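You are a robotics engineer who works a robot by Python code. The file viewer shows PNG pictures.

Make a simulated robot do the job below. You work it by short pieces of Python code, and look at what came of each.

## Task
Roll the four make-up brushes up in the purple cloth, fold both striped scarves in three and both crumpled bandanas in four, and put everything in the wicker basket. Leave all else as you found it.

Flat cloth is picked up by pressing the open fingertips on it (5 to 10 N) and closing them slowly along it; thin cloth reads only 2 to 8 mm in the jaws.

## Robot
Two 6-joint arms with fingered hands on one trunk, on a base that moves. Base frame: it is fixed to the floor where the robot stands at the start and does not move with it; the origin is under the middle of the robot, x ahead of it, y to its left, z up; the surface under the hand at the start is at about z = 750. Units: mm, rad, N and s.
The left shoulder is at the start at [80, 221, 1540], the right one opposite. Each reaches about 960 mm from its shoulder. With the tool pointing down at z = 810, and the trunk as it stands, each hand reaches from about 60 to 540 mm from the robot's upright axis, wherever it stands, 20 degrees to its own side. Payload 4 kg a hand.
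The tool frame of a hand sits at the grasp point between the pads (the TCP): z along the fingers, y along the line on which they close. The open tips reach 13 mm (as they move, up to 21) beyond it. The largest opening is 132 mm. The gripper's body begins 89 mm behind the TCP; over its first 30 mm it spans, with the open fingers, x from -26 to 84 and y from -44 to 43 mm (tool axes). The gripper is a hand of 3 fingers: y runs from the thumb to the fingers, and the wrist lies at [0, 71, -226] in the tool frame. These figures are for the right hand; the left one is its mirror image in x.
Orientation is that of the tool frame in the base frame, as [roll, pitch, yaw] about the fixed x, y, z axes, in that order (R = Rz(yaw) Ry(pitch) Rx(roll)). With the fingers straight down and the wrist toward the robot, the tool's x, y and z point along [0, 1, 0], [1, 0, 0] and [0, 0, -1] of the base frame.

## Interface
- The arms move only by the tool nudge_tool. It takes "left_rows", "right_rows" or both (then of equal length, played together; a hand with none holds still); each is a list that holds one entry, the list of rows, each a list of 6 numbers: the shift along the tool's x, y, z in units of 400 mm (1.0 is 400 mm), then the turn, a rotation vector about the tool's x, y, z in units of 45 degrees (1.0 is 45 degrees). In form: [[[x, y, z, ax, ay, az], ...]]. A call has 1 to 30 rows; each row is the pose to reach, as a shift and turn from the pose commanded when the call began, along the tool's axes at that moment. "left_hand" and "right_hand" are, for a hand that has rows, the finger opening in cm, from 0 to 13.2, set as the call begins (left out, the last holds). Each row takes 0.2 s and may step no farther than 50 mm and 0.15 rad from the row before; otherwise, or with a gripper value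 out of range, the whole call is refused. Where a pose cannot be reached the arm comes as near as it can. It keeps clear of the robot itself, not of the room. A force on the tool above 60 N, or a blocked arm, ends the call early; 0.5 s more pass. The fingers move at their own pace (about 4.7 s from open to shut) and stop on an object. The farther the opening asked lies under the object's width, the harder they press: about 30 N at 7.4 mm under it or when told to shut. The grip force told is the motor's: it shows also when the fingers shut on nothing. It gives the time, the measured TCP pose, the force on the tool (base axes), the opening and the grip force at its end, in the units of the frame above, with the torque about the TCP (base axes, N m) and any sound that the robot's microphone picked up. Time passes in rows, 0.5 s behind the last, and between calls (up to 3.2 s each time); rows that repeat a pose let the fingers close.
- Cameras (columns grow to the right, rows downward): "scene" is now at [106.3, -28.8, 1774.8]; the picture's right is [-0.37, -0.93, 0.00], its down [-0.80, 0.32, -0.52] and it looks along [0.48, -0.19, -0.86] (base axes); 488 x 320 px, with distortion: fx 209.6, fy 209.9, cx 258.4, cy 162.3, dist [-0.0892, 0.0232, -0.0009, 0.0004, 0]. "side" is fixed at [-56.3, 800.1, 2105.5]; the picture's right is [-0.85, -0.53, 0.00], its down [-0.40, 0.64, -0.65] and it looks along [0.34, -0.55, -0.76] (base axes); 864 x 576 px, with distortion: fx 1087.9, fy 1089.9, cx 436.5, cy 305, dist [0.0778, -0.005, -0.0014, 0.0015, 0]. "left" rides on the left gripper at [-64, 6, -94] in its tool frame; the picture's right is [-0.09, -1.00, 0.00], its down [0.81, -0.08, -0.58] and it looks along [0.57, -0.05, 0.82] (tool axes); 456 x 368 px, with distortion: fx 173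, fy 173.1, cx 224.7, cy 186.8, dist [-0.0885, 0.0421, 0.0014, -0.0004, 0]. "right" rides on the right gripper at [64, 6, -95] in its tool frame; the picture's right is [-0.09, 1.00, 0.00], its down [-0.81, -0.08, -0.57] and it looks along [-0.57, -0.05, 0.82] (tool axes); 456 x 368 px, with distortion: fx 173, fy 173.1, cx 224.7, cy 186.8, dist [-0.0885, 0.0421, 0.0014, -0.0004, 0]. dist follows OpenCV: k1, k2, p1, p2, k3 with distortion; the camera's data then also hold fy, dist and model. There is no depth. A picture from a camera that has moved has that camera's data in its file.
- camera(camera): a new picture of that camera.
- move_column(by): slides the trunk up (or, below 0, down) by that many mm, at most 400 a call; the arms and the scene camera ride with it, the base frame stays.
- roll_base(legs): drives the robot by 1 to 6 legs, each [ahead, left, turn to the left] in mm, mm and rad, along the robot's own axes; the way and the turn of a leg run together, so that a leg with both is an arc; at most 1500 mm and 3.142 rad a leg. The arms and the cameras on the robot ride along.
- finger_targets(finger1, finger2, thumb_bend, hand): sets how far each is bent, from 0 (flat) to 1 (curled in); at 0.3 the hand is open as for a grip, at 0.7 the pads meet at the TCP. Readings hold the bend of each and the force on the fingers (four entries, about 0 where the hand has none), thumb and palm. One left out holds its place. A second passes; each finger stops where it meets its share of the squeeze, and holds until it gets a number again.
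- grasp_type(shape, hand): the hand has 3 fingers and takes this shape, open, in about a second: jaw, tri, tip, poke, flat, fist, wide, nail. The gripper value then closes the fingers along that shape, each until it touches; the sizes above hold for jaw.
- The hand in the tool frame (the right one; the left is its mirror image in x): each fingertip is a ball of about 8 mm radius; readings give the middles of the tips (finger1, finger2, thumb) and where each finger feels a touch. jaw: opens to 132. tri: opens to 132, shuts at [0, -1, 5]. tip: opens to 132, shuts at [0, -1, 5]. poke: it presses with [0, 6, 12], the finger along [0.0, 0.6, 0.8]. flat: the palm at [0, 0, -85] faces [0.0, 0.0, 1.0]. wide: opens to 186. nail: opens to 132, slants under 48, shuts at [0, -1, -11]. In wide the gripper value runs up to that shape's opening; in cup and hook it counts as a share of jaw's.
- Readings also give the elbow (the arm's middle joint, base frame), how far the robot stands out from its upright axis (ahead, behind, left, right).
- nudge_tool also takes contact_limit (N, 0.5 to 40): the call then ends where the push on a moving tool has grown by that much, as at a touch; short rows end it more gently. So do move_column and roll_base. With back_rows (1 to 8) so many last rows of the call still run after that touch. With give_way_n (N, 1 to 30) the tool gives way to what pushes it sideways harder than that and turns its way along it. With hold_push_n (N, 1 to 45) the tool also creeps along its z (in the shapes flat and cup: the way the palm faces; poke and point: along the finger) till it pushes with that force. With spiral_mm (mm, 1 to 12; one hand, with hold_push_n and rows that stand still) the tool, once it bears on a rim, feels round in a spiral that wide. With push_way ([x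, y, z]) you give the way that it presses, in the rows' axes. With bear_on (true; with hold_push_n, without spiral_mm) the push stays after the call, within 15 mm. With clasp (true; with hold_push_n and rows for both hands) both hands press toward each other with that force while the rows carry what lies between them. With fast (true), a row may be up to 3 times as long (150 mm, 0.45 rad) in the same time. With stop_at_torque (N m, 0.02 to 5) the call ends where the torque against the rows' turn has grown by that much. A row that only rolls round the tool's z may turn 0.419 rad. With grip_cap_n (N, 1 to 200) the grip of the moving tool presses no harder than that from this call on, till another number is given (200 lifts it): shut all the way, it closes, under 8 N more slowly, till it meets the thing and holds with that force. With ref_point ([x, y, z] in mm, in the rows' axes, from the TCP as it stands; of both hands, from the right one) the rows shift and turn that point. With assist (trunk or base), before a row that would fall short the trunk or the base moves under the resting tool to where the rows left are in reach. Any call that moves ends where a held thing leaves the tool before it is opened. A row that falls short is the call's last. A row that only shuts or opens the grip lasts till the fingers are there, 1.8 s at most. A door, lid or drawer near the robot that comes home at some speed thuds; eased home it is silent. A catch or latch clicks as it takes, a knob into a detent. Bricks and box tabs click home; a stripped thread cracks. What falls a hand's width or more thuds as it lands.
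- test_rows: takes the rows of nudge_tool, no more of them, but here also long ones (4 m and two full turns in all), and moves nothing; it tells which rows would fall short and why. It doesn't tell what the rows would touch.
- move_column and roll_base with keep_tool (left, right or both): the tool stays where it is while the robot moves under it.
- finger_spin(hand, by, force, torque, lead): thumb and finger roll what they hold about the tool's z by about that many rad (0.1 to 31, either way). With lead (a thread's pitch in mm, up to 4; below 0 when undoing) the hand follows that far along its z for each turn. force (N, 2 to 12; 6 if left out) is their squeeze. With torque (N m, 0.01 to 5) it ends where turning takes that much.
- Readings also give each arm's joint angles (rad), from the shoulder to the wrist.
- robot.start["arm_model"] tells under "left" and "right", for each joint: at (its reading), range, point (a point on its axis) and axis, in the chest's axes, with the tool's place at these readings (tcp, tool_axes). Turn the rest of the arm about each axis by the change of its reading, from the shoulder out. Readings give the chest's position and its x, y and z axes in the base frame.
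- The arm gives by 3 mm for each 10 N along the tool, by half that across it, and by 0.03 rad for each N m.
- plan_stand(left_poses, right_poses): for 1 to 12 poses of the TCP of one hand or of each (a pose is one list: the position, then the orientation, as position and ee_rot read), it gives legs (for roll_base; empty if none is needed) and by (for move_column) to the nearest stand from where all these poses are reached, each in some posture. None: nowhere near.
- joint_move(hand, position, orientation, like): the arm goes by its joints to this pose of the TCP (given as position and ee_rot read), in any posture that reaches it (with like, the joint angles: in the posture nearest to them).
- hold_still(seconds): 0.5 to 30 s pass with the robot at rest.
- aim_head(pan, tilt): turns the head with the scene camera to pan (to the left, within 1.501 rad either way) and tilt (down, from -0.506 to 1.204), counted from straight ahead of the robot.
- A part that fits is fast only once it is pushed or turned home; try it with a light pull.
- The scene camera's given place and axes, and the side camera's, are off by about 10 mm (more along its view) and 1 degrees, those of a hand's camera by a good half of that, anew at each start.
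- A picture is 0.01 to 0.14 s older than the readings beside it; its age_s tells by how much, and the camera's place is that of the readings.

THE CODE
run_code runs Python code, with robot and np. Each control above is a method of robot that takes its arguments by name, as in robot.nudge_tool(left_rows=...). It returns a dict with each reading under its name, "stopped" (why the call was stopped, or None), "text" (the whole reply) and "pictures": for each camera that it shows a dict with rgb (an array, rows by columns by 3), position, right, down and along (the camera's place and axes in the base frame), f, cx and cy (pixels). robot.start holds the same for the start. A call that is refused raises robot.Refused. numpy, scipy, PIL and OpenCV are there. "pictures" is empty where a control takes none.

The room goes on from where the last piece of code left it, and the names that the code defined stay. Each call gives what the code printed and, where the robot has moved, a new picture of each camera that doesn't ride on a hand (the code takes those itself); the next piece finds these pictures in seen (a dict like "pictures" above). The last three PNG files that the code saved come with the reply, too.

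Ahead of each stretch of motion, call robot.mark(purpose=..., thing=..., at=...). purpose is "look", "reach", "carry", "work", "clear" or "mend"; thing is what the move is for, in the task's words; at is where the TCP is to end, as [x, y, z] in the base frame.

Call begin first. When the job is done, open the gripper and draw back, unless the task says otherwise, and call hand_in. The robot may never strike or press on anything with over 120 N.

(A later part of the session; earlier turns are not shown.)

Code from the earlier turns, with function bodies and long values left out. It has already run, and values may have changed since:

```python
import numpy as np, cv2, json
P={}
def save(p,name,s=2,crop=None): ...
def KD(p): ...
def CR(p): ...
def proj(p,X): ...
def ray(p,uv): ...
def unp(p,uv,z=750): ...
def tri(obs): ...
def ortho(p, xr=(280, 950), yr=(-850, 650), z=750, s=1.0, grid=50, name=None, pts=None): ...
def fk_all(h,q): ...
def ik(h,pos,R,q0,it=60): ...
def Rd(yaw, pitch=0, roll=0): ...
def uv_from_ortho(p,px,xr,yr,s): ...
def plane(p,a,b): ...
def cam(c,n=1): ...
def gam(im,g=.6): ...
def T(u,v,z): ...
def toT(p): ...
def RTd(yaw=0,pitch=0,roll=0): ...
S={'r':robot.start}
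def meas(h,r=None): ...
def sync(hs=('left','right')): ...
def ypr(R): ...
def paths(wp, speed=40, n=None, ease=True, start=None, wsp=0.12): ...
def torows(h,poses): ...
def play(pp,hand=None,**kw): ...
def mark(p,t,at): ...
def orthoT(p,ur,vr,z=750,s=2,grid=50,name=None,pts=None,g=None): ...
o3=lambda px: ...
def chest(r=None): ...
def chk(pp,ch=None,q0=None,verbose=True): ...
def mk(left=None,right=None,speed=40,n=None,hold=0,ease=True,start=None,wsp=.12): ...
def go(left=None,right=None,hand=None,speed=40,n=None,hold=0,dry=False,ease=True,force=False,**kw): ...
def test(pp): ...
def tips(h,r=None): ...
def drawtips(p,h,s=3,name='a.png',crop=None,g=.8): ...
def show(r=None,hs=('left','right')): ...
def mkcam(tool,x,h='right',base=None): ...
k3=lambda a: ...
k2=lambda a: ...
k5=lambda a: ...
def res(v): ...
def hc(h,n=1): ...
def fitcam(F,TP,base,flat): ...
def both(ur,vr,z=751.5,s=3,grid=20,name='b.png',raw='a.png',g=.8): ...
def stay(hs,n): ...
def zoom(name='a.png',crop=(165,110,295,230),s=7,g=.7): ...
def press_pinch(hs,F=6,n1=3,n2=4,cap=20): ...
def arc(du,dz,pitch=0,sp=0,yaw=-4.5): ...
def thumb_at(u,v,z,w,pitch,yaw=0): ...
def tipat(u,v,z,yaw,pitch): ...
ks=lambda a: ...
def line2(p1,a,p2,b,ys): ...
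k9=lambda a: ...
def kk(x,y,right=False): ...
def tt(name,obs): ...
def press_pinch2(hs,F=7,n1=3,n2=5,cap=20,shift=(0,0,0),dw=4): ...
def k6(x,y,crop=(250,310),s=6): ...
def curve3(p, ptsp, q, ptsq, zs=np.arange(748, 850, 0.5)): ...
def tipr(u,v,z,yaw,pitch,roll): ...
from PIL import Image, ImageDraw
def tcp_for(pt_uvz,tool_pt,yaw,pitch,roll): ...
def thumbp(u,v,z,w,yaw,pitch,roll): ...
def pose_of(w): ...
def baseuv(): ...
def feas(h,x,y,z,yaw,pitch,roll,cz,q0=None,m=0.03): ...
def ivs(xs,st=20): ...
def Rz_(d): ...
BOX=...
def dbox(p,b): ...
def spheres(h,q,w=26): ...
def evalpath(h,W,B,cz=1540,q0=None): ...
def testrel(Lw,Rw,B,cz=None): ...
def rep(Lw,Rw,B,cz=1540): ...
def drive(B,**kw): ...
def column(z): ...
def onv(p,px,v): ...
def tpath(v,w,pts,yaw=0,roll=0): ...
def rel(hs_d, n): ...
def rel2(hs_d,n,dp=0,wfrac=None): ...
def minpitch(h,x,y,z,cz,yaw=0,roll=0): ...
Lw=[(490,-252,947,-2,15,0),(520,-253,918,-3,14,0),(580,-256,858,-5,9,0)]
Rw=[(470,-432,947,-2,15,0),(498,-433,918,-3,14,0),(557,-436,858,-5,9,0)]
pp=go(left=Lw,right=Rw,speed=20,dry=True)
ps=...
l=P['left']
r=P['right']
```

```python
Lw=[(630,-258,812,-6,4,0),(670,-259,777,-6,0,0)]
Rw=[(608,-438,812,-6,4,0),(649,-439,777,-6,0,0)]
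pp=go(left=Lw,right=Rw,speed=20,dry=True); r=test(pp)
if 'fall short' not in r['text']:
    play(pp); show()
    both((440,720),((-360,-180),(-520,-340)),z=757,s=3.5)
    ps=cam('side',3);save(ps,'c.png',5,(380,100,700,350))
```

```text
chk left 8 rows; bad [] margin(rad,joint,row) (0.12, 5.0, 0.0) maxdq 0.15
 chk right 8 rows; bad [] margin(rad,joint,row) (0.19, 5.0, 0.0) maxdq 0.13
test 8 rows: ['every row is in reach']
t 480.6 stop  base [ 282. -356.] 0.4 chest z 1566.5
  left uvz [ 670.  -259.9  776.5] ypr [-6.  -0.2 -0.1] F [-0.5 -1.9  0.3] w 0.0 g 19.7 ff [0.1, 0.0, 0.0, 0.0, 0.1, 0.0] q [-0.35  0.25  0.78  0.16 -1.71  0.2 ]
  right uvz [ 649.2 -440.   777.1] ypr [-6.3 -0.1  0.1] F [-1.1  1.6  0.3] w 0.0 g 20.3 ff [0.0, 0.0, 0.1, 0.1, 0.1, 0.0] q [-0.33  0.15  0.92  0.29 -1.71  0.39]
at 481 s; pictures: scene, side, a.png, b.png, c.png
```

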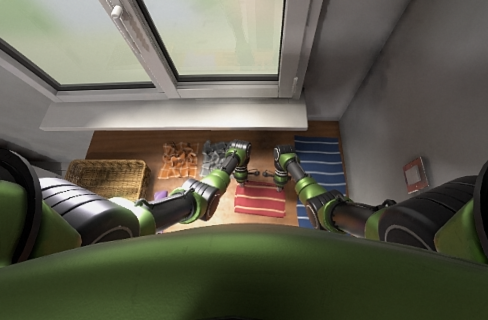

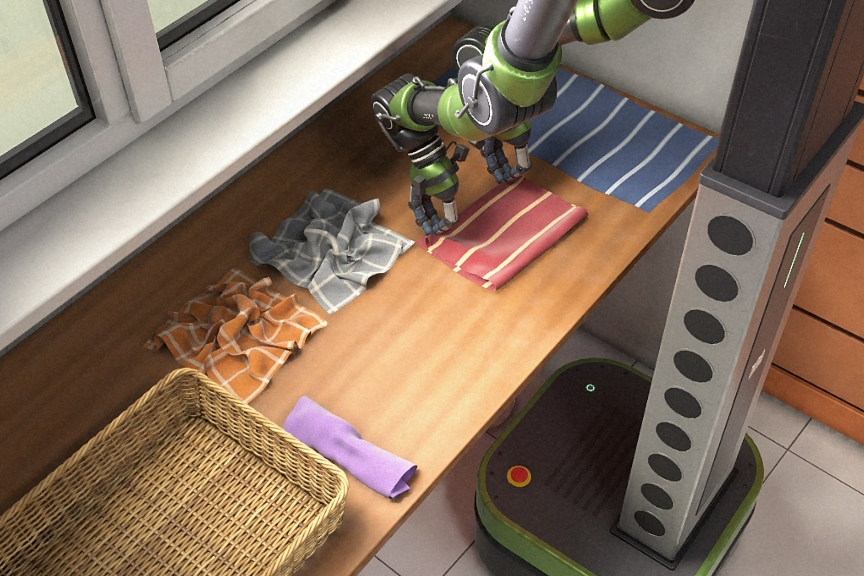

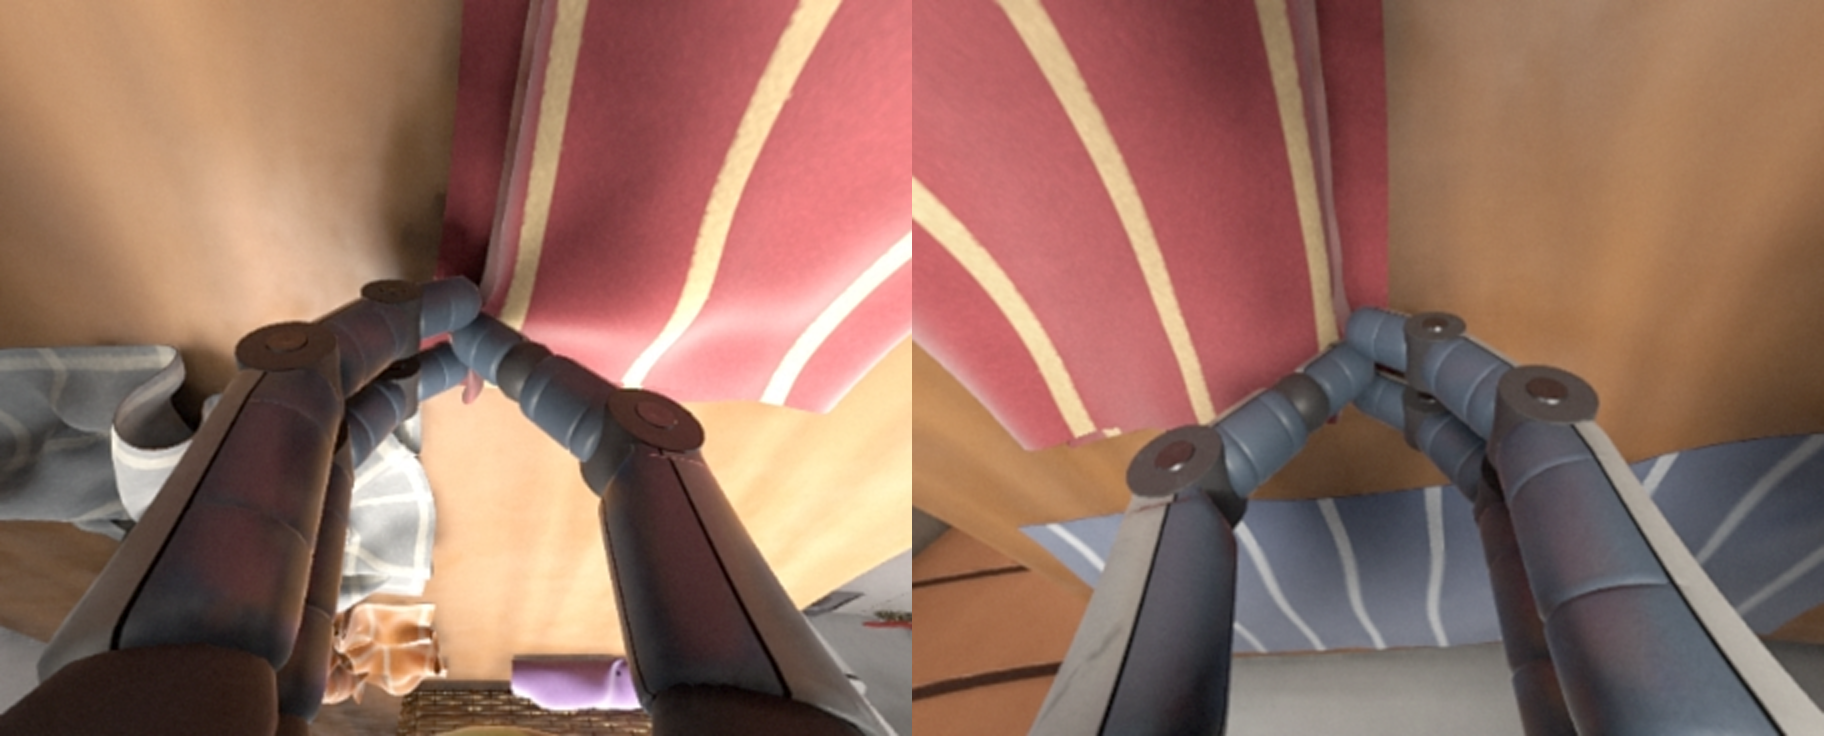

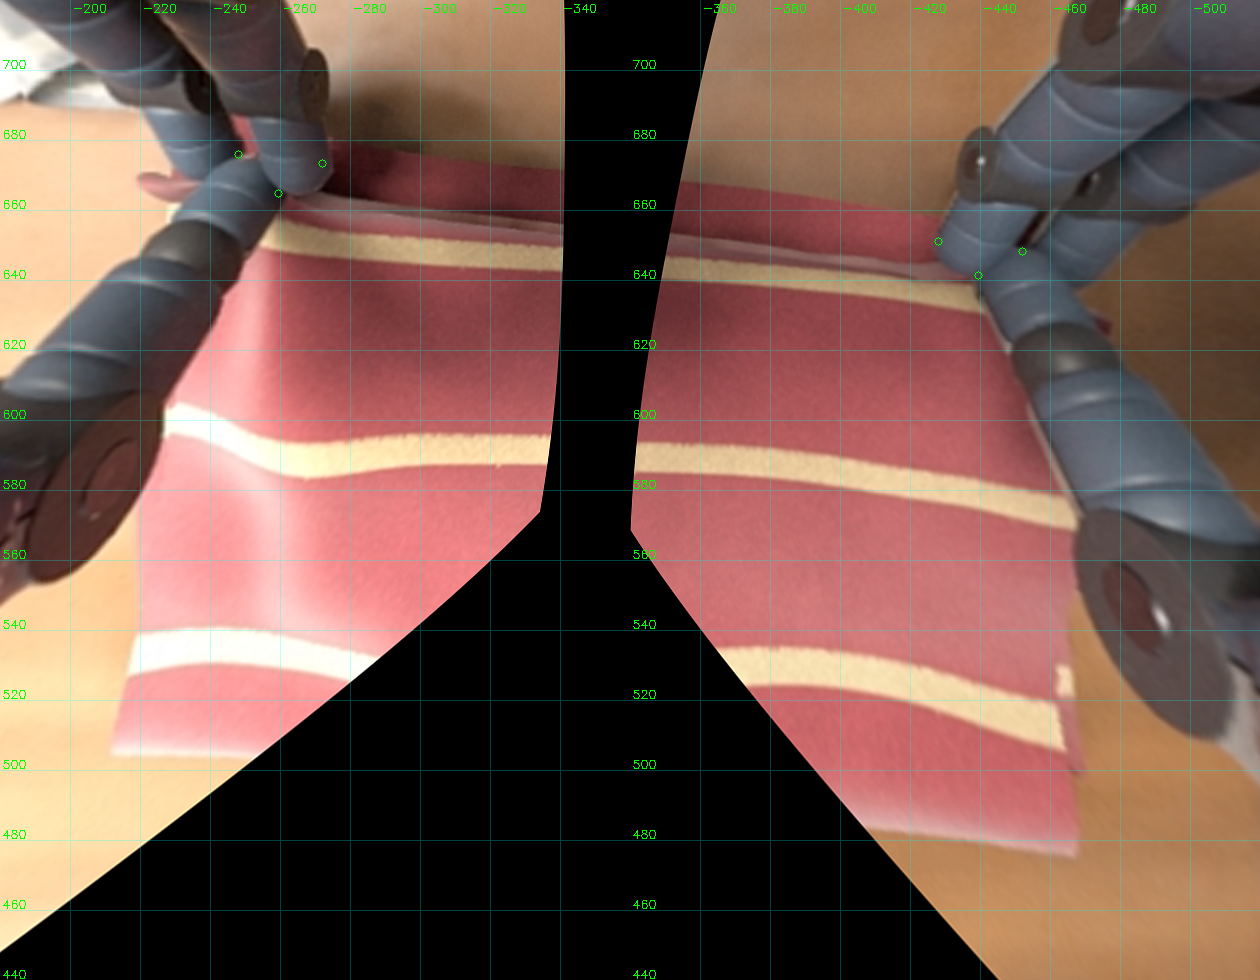

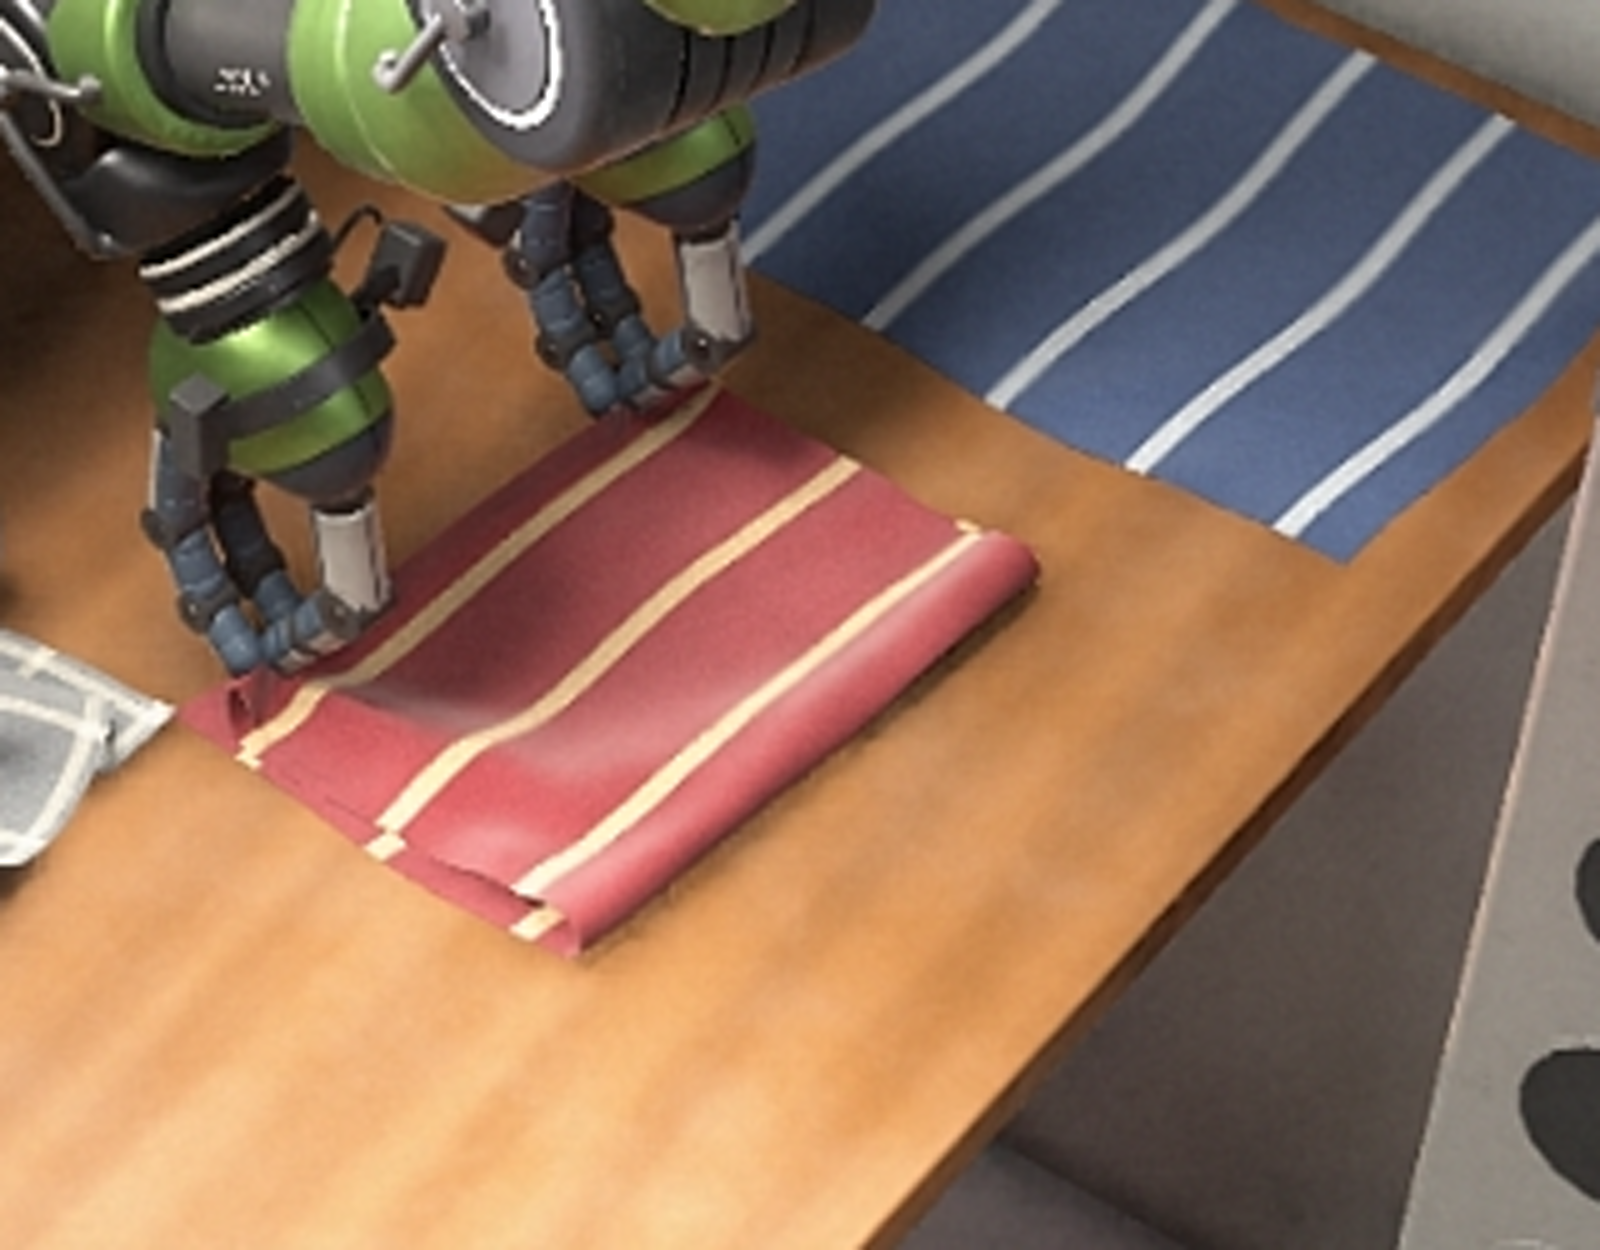

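```python
print(BOX)
def bluepath(roll=-7,pe=5):
    W=[(581,-567,800,-2,1),(581,-567,767,-2,1),(570,-562,870,-2,10),(520,-550,945,-2,17),(440,-540,950,-2,15),(480,-540,947,-2,15),(570,-540,858,-2,11),(660,-540,777,-2,pe)]
    Lw=[(u,v,z,y,p,0 if i<2 else roll*.5) for i,(u,v,z,y,p) in enumerate(W)]
    Lw=[(u,v,z,y,p,roll) for (u,v,z,y,p) in W]
    Rw=[(u-7,v-180,z,y,p,roll) for (u,v,z,y,p) in W]
    return Lw,Rw
Lw,Rw=bluepath(-4)
res=[]
for bu in (220,260,300):
  for bv in (-356,-400,-440):
    for hd in (0,-15,-30,-40):
      for cz in (1530,1566):
        o=evalpath('left',Lw,(bu,bv,hd),cz)+evalpath('right',Rw,(bu,bv,hd),cz)
        res.append((sum(x[0] for x in o),round(min(x[1] for x in o),2),int(min(x[2][0] for x in o)),min((x[2] for x in o))[1:],bu,bv,hd,cz))
res.sort(key=lambda x:(-x[0],-x[2]))
for x in res[:25]: print(x)
```

```text
{'wall': ((415, -1000, 0), (1100, -800, 2500)), 'frame': ((340, -1000, 0), (420, -783, 2200)), 'door': ((-520, -1000, 0), (345, -900, 2200)), 'handle': ((130, -910, 960), (290, -840, 1050)), 'frame2': ((-600, -1000, 0), (-470, -780, 2200)), 'sill': ((860, -570, 958), (1100, 700, 992)), 'back': ((1037, -1000, 0), (1200, 1000, 2500)), 'switch': ((500, -1000, 1180), (615, -785, 1285))}
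(np.int64(16), np.float64(0.01), 4, ('wr', 'wall'), 260, -400, -15, 1566)
(np.int64(16), np.float64(0.06), 4, ('wr', 'wall'), 300, -400, 0, 1530)
(np.int64(16), np.float64(0.06), 4, ('wr', 'wall'), 300, -400, -15, 1566)
(np.int64(16), np.float64(0.03), 4, ('wr', 'wall'), 300, -440, 0, 1530)
(np.int64(16), np.float64(0.13), 4, ('wr', 'wall'), 300, -440, 0, 1566)
(np.int64(16), np.float64(0.05), 4, ('wr', 'wall'), 300, -440, -15, 1566)
(np.int64(15), np.float64(0.0), 4, ('wr', 'wall'), 260, -440, -15, 1566)
(np.int64(15), np.float64(0.01), 4, ('wr', 'wall'), 300, -356, -30, 1566)
(np.int64(15), np.float64(0.0), 4, ('wr', 'wall'), 300, -400, -30, 1566)
(np.int64(14), np.float64(0.04), 4, ('wr', 'wall'), 260, -356, -15, 1566)
(np.int64(14), np.float64(0.09), 4, ('wr', 'wall'), 300, -356, 0, 1530)
(np.int64(14), np.float64(0.0), 4, ('wr', 'wall'), 300, -356, -15, 1530)
(np.int64(14), np.float64(0.16), 4, ('wr', 'wall'), 300, -400, 0, 1566)
(np.int64(14), np.float64(0.0), 4, ('wr', 'wall'), 300, -400, -15, 1530)
(np.int64(14), np.float64(0.0), 4, ('wr', 'wall'), 300, -440, -30, 1566)
(np.int64(13), np.float64(0.02), 4, ('wr', 'wall'), 220, -356, 0, 1566)
(np.int64(13), np.float64(0.04), 4, ('wr', 'wall'), 220, -400, 0, 1566)
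(np.int64(13), np.float64(0.12), 4, ('wr', 'wall'), 260, -356, 0, 1566)
(np.int64(13), np.float64(0.0), 4, ('wr', 'wall'), 260, -356, -15, 1530)
(np.int64(13), np.float64(0.0), 4, ('wr', 'wall'), 260, -440, 0, 1530)
(np.int64(13), np.float64(0.0), 4, ('wr', 'wall'), 300, -356, -30, 1530)
(np.int64(13), np.float64(0.0), 4, ('wr', 'wall'), 300, -440, -15, 1530)
(np.int64(12), np.float64(0.0), 4, ('wr', 'wall'), 220, -400, -15, 1530)
(np.int64(12), np.float64(0.0), 4, ('wr', 'wall'), 220, -400, -30, 1530)
(np.int64(12), np.float64(0.0), 4, ('wr', 'wall'), 220, -440, -15, 1530)
at 481 s; pictures: none, as the robot has not moved
```

```python
def bluepath(roll=-4,pe=5,yr=10,u4=450,ue=670):
    W=[(583,-556,800,-2,1),(583,-556,767,-2,1),(575,-548,870,-2,10),(530,-532,945,-2,20),(u4,-526,950,-2,15),(u4+40,-526,947,-2,17),(u4+130,-526,858,-2,11),(ue,-526,777,-2,pe)]
    Lw=[(u,v,z,y,p,roll) for (u,v,z,y,p) in W]
    Rw=[(u-7,v-178,z,yr,p,roll) for (u,v,z,y,p) in W]
    return Lw,Rw
Lw,Rw=bluepath()
for B in [(282,-420,0),(282,-440,0),(300,-420,0),(282,-400,-10),(282,-420,-10)]:
    print(B); rep(Lw,Rw,B,1566); 
    r=testrel(Lw,Rw,B)
```

```text
(282, -420, 0)
  left ok 10000000 mg [0.5, 0.0, 0.0, 0.0, 0.0, 0.0, 0.0, 0.0] clear [(-14, 'pipt'), (-14, 'pipt'), (48, 'w2'), (44, 'cam'), (-14, 'pipt'), (32, 'pipt')]
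  right ok 11111111 mg [0.2, 0.31, 0.15, 0.21, 0.24, 0.2, 0.17, 0.32] clear [(29, 'body'), (29, 'body'), (37, 'body'), (41, 'wr'), (42, 'body'), (42, 'sh'), (42, 'sh'), (42, 'sh')]
test 8 rows: ['left hand would fall short: row 2, 8 (row 2: the arm is stretched; short by 9.0 mm and 0.0 rad; no clear posture reaches the last pose from here; it does with the base 200.0 mm ahead and 0.0 to the left; with assist the robot looks for a place from which the rows are in reach)', "right hand would fall short: row 4, 5, 6 (row 4: the arm would meet the robot's body; short by 10.0 mm and 0.017 rad; another posture of the arm reaches the last pose; with assist the robot looks for a place from which the rows are in reach)"]
(282, -440, 0)
  left ok 11111110 mg [0.46, 0.26, 0.3, 0.23, 0.25, 0.23, 0.32, 0.0] clear []
  right ok 11111111 mg [0.18, 0.29, 0.13, 0.18, 0.19, 0.17, 0.16, 0.31] clear [(22, 'sh'), (22, 'sh'), (22, 'sh'), (22, 'sh'), (22, 'sh'), (22, 'sh'), (22, 'sh'), (22, 'sh')]
test 8 rows: ['left hand would fall short: row 8 (row 8: the arm is stretched; short by 5.0 mm and 0.0 rad; no clear posture reaches the last pose from here; it does with the base 71.0 mm ahead and -71.0 to the left; with assist the robot looks for a place from which the rows are in reach)']
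(300, -420, 0)
  left ok 10000000 mg [0.49, 0.18, 0.0, 0.0, 0.0, 0.0, 0.0, 0.0] clear [(-28, 'body'), (-5, 'pipt'), (49, 'w2'), (-13, 'pipt'), (-14, 'pipt')]
  right ok 11111111 mg [0.21, 0.31, 0.17, 0.24, 0.29, 0.24, 0.19, 0.31] clear [(29, 'body'), (29, 'body'), (37, 'body'), (41, 'wr'), (42, 'body'), (42, 'sh'), (42, 'sh'), (42, 'sh')]
test 8 rows: ['left hand would fall short: row 8 (row 8: the arm is stretched; short by 5.0 mm and 0.0 rad; no clear posture reaches the last pose from here; it does with the base 71.0 mm ahead and -71.0 to the left; with assist the robot looks for a place from which the rows are in reach)', "right hand would fall short: row 4, 5, 6, 7 (row 4: the arm would meet the robot's body; short by 35.0 mm and 0.07 rad; another posture of the arm reaches the last pose; with assist the robot looks for a place from which the rows are in reach)"]
(282, -400, -10)
  left ok 11111111 mg [0.49, 0.38, 0.35, 0.27, 0.3, 0.28, 0.37, 0.22] clear []
  right ok 11111111 mg [0.2, 0.32, 0.13, 0.16, 0.16, 0.14, 0.16, 0.37] clear [(29, 'body'), (29, 'body'), (37, 'body'), (41, 'wr'), (42, 'body'), (47, 'body'), (54, 'sh'), (52, 'el')]
test 8 rows: ['every row is in reach']
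(282, -420, -10)
  left ok 11111111 mg [0.45, 0.56, 0.33, 0.27, 0.3, 0.27, 0.35, 0.49] clear []
  right ok 11111111 mg [0.19, 0.3, 0.11, 0.14, 0.13, 0.11, 0.14, 0.36] clear [(29, 'body'), (29, 'body'), (35, 'sh'), (35, 'sh'), (35, 'sh'), (35, 'sh'), (35, 'sh'), (35, 'sh')]
test 8 rows: ['every row is in reach']
at 481 s; pictures: scene, side
```

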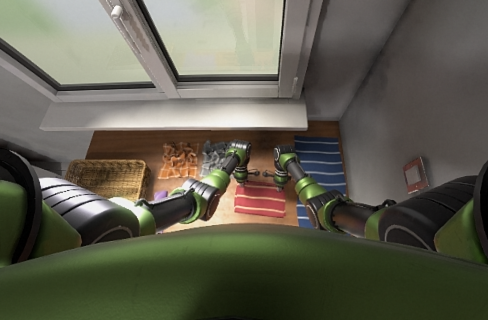

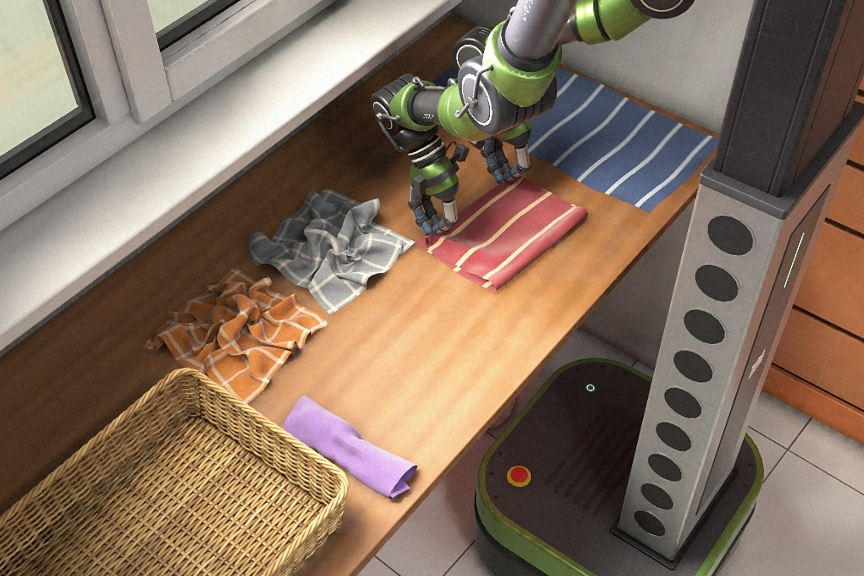

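```python
mark('clear','red scarf',(700,-275,812))
Lw=[(680,-260,776,-6,0,0),(696,-262,776,-6,1,0),(703,-268,790,-6,3,0),(700,-280,815,-5,8,0)]
Rw=[(659,-440,776,-6,0,0),(675,-442,776,-6,1,0),(682,-448,790,-6,3,0),(679,-462,815,-5,8,0)]
pp=go(left=Lw,right=Rw,n=12,dry=True,ease=False); r=test(pp)
if 'fall short' not in r['text']:
    play(pp,hand={'left':44,'right':44}); show()
    both((460,740),((-360,-180),(-520,-340)),z=755,s=3.5)
    ps=cam('side',3);save(ps,'c.png',5,(380,100,700,350))
```

```text
chk left 12 rows; bad [] margin(rad,joint,row) (0.26, 5.0, 11.0) maxdq 0.07
 chk right 12 rows; bad [] margin(rad,joint,row) (0.24, 5.0, 11.0) maxdq 0.06
test 12 rows: ['every row is in reach']
t 483.6 stop  base [ 282. -356.] 0.4 chest z 1566.5
  left uvz [ 700.2 -280.5  814.4] ypr [-5.2  7.8 -0.2] F [-0.4 -0.6  0.9] w 43.7 g 0.2 ff [0.0, 0.0, 0.0, 0.0, 0.0, 0.0] q [-0.4   0.16  1.05  0.15 -1.76  0.29]
  right uvz [ 679.6 -463.5  814.5] ypr [-5.3  7.6  0.1] F [-0.5  0.3  0.1] w 45.1 g 0.1 ff [0.0, 0.0, 0.0, 0.0, 0.0, 0.1] q [-0.28  0.04  1.2   0.21 -1.77  0.36]
at 484 s; pictures: scene, side, a.png, b.png, c.png
```

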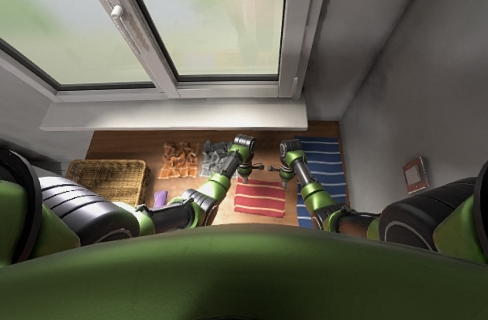

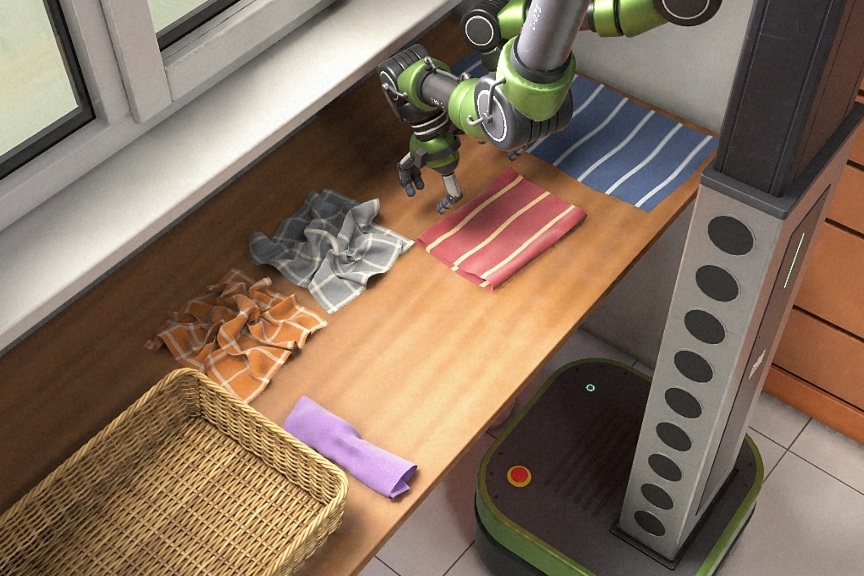

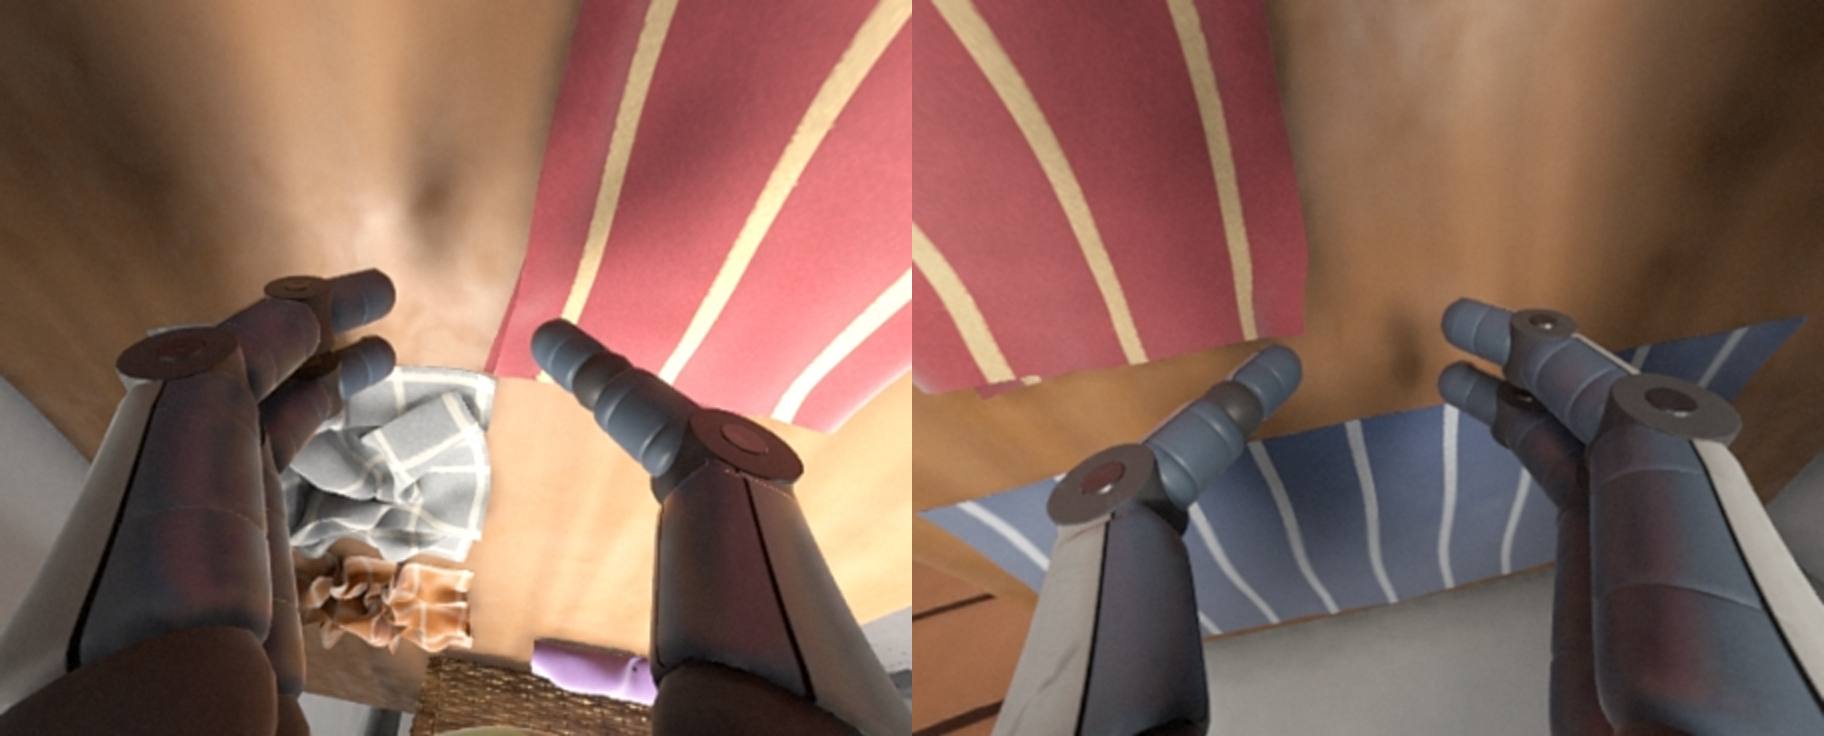

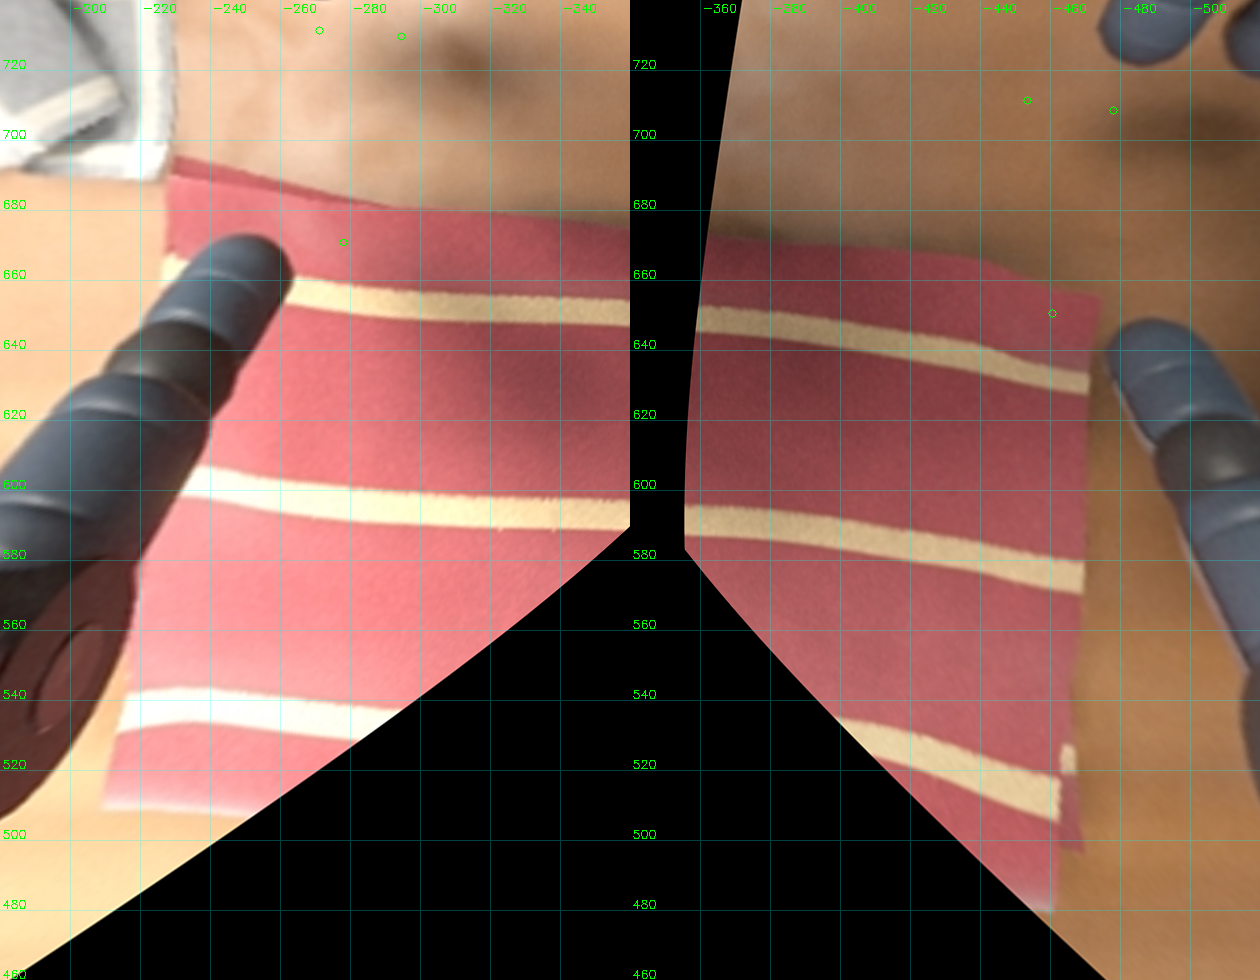

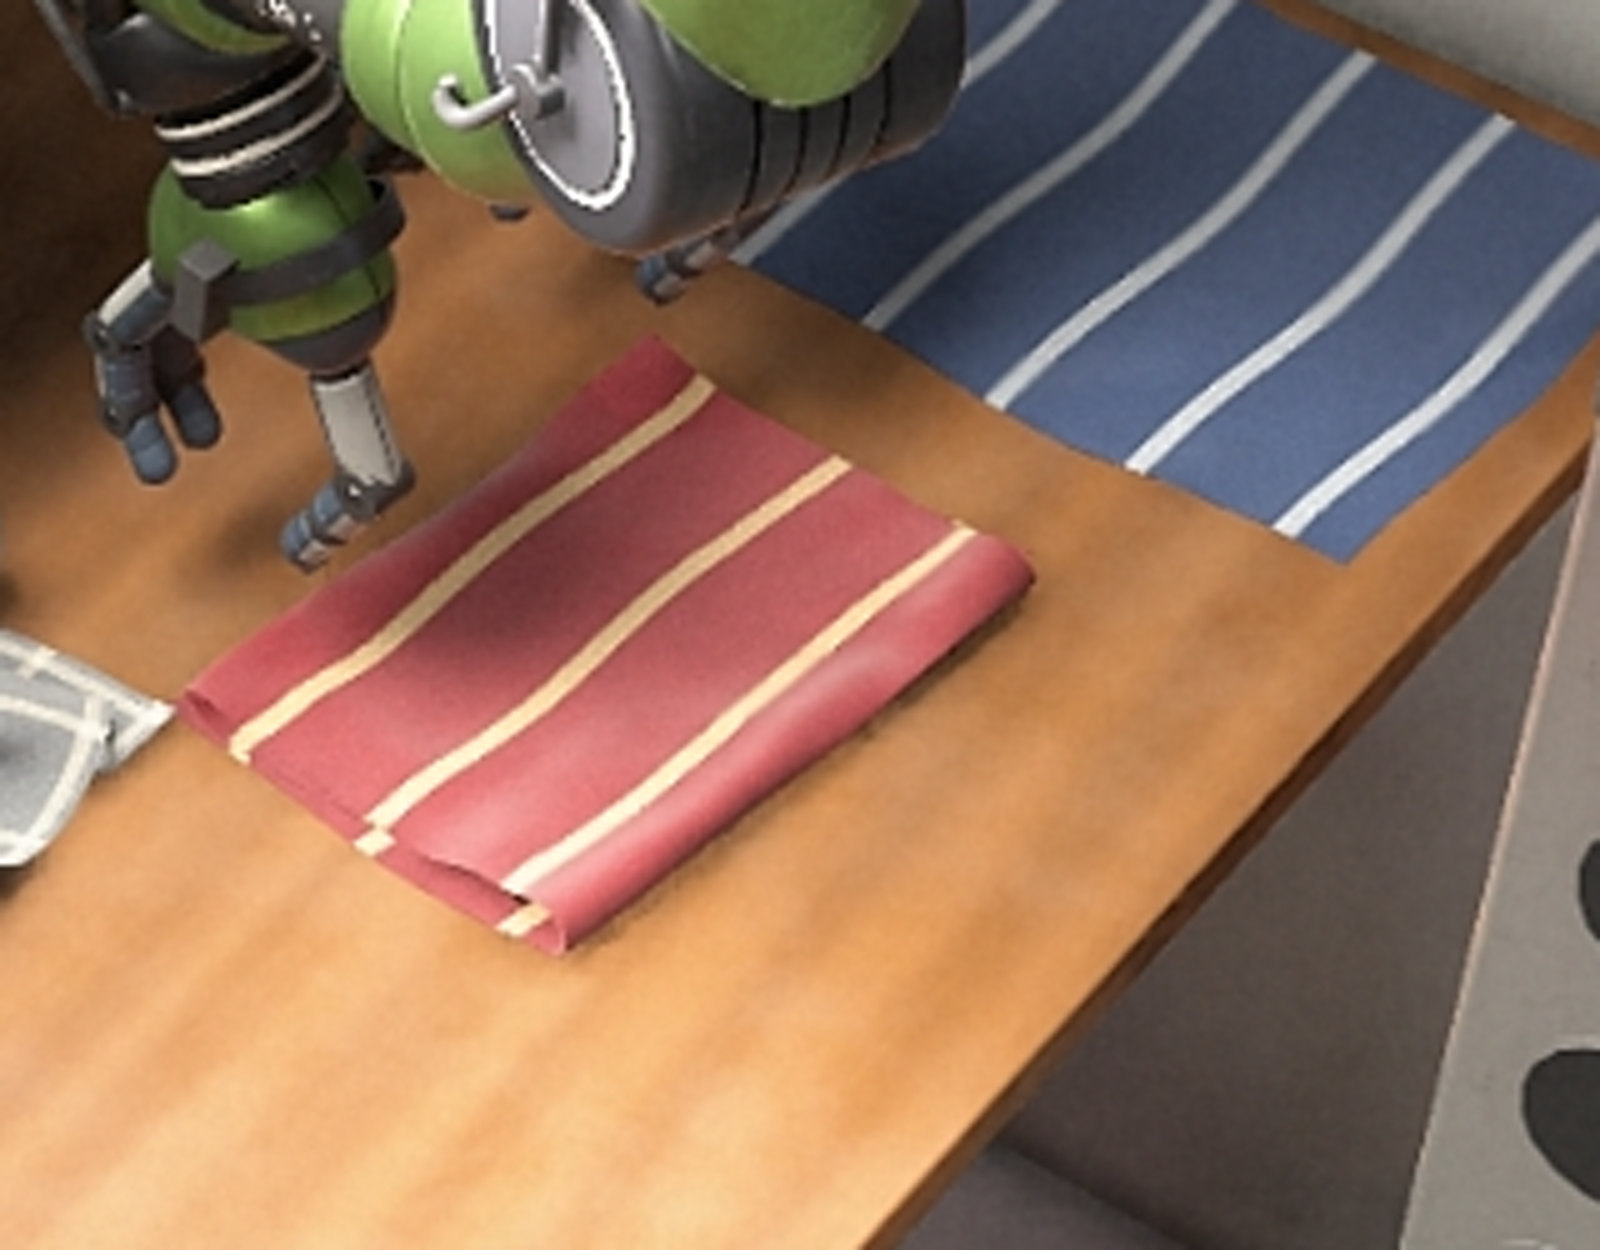

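```python
B=(282,-405,-10)
def carried(B):
    b,hd=baseuv(); M=Rz_(B[2]-hd); out={}
    for h in ('left','right'):
        p,R=meas(h); q=toT(p); d=M@np.array([q[0]-b[0],q[1]-b[1],0]); y,pi,ro=ypr(R)
        out[h]=[(B[0]+d[0],B[1]+d[1],q[2],y+B[2]-hd,pi,ro)]
    return out
c=carried(B); print(c); rep(c['left'],c['right'],B,1566)
Lw=[c['left'][0],(640,-490,812,-8,5,-2),(583,-556,800,-2,1,-4)]
Rw=[c['right'][0],(612,-668,812,0,5,-2),(576,-732,800,10,1,-4)]
rep(Lw,Rw,B,1566); r=testrel(Lw,Rw,B)
```

```text
{'left': [(np.float64(706.790918232317), np.float64(-406.89625613904184), np.float64(814.4), np.float64(-15.640675623335673), np.float64(7.8), np.float64(-0.2))], 'right': [(np.float64(653.4444970183821), np.float64(-583.0830301706512), np.float64(814.5), np.float64(-15.740675623335674), np.float64(7.6), np.float64(0.1))]}
  left ok 1 mg [0.25] clear []
  right ok 1 mg [0.24] clear [(49, 'sh')]
  left ok 111 mg [0.25, 0.33, 0.48] clear []
  right ok 111 mg [0.24, 0.16, 0.2] clear [(49, 'sh'), (49, 'sh'), (31, 'body')]
test 3 rows: ['every row is in reach']
at 484 s; pictures: scene, side
```

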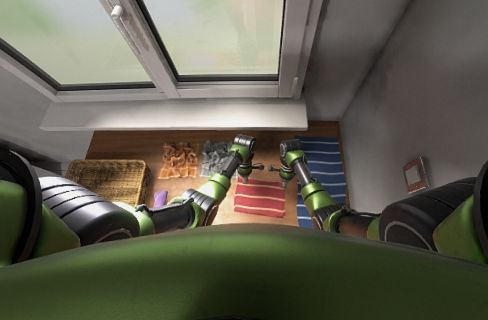

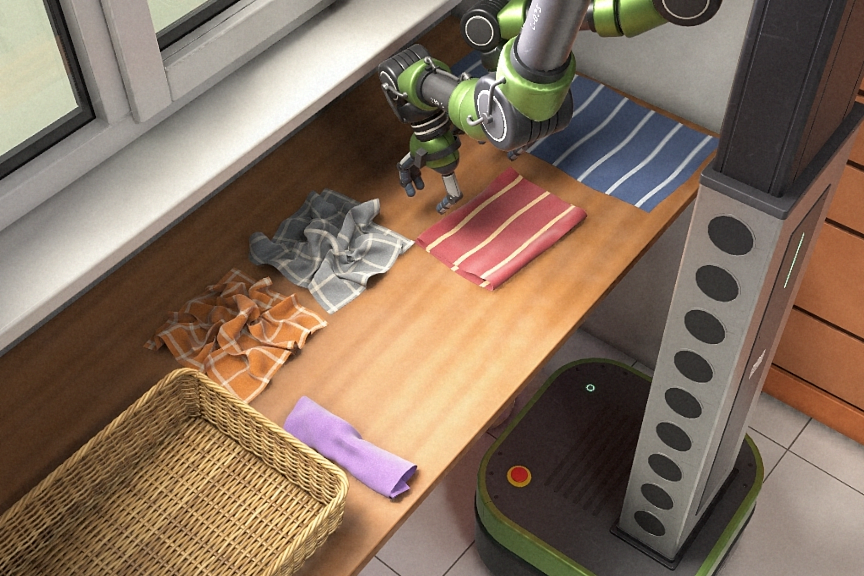

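```python
mark('reach','blue scarf',(583,-556,800))
drive(B); show()
pp=go(left=Lw[1:],right=Rw[1:],speed=30,dry=True); r=test(pp)
if 'fall short' not in r['text'] and not S['r']['stopped']:
    play(pp); show()
    both((380,760),((-660,-480),(-820,-640)),z=752,s=3)
    ps=cam('side',3);orthoT(ps,(380,960),(-820,-440),752,2,20,name='c.png')
```

```text
t 485.6 stop  base [ 284. -402.] -10.2 chest z 1566.5
  left uvz [ 706.9 -406.   814.5] ypr [-15.9   7.7  -1.7] F [-0.7 -0.4  0.7] w 43.7 g 0.1 ff [0.0, 0.0, 0.0, 0.1, 0.1, 0.0] q [-0.4   0.16  1.05  0.15 -1.76  0.29]
  right uvz [ 653.1 -582.1  815. ] ypr [-15.9   7.6  -1.3] F [0.1 0.1 0.2] w 45.1 g 0.2 ff [0.1, 0.0, 0.0, 0.0, 0.0, 0.0] q [-0.28  0.04  1.2   0.21 -1.77  0.36]
 chk left 9 rows; bad [] margin(rad,joint,row) (0.26, 5.0, 0.0) maxdq 0.07
 chk right 9 rows; bad [] margin(rad,joint,row) (0.16, 5.0, 4.0) maxdq 0.1
test 9 rows: ['every row is in reach']
t 488.1 stop  base [ 284. -402.] -10.2 chest z 1566.5
  left uvz [ 582.8 -557.4  800. ] ypr [-1.8  1.2 -3.8] F [0.1 0.2 0.2] w 43.7 g 0.1 ff [0.0, 0.0, 0.0, 0.0, 0.0, 0.0] q [-0.78  0.26  0.84  0.56 -1.52  0.75]
  right uvz [ 576.2 -732.8  799.8] ypr [10.1  0.9 -3.8] F [-0.3  0.8  0.1] w 45.1 g 0.0 ff [0.1, 0.0, 0.0, 0.0, 0.1, 0.1] q [ 0.04 -0.04  1.23 -0.31 -1.81 -0.35]
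at 488 s; pictures: scene, side, a.png, b.png, c.png
```

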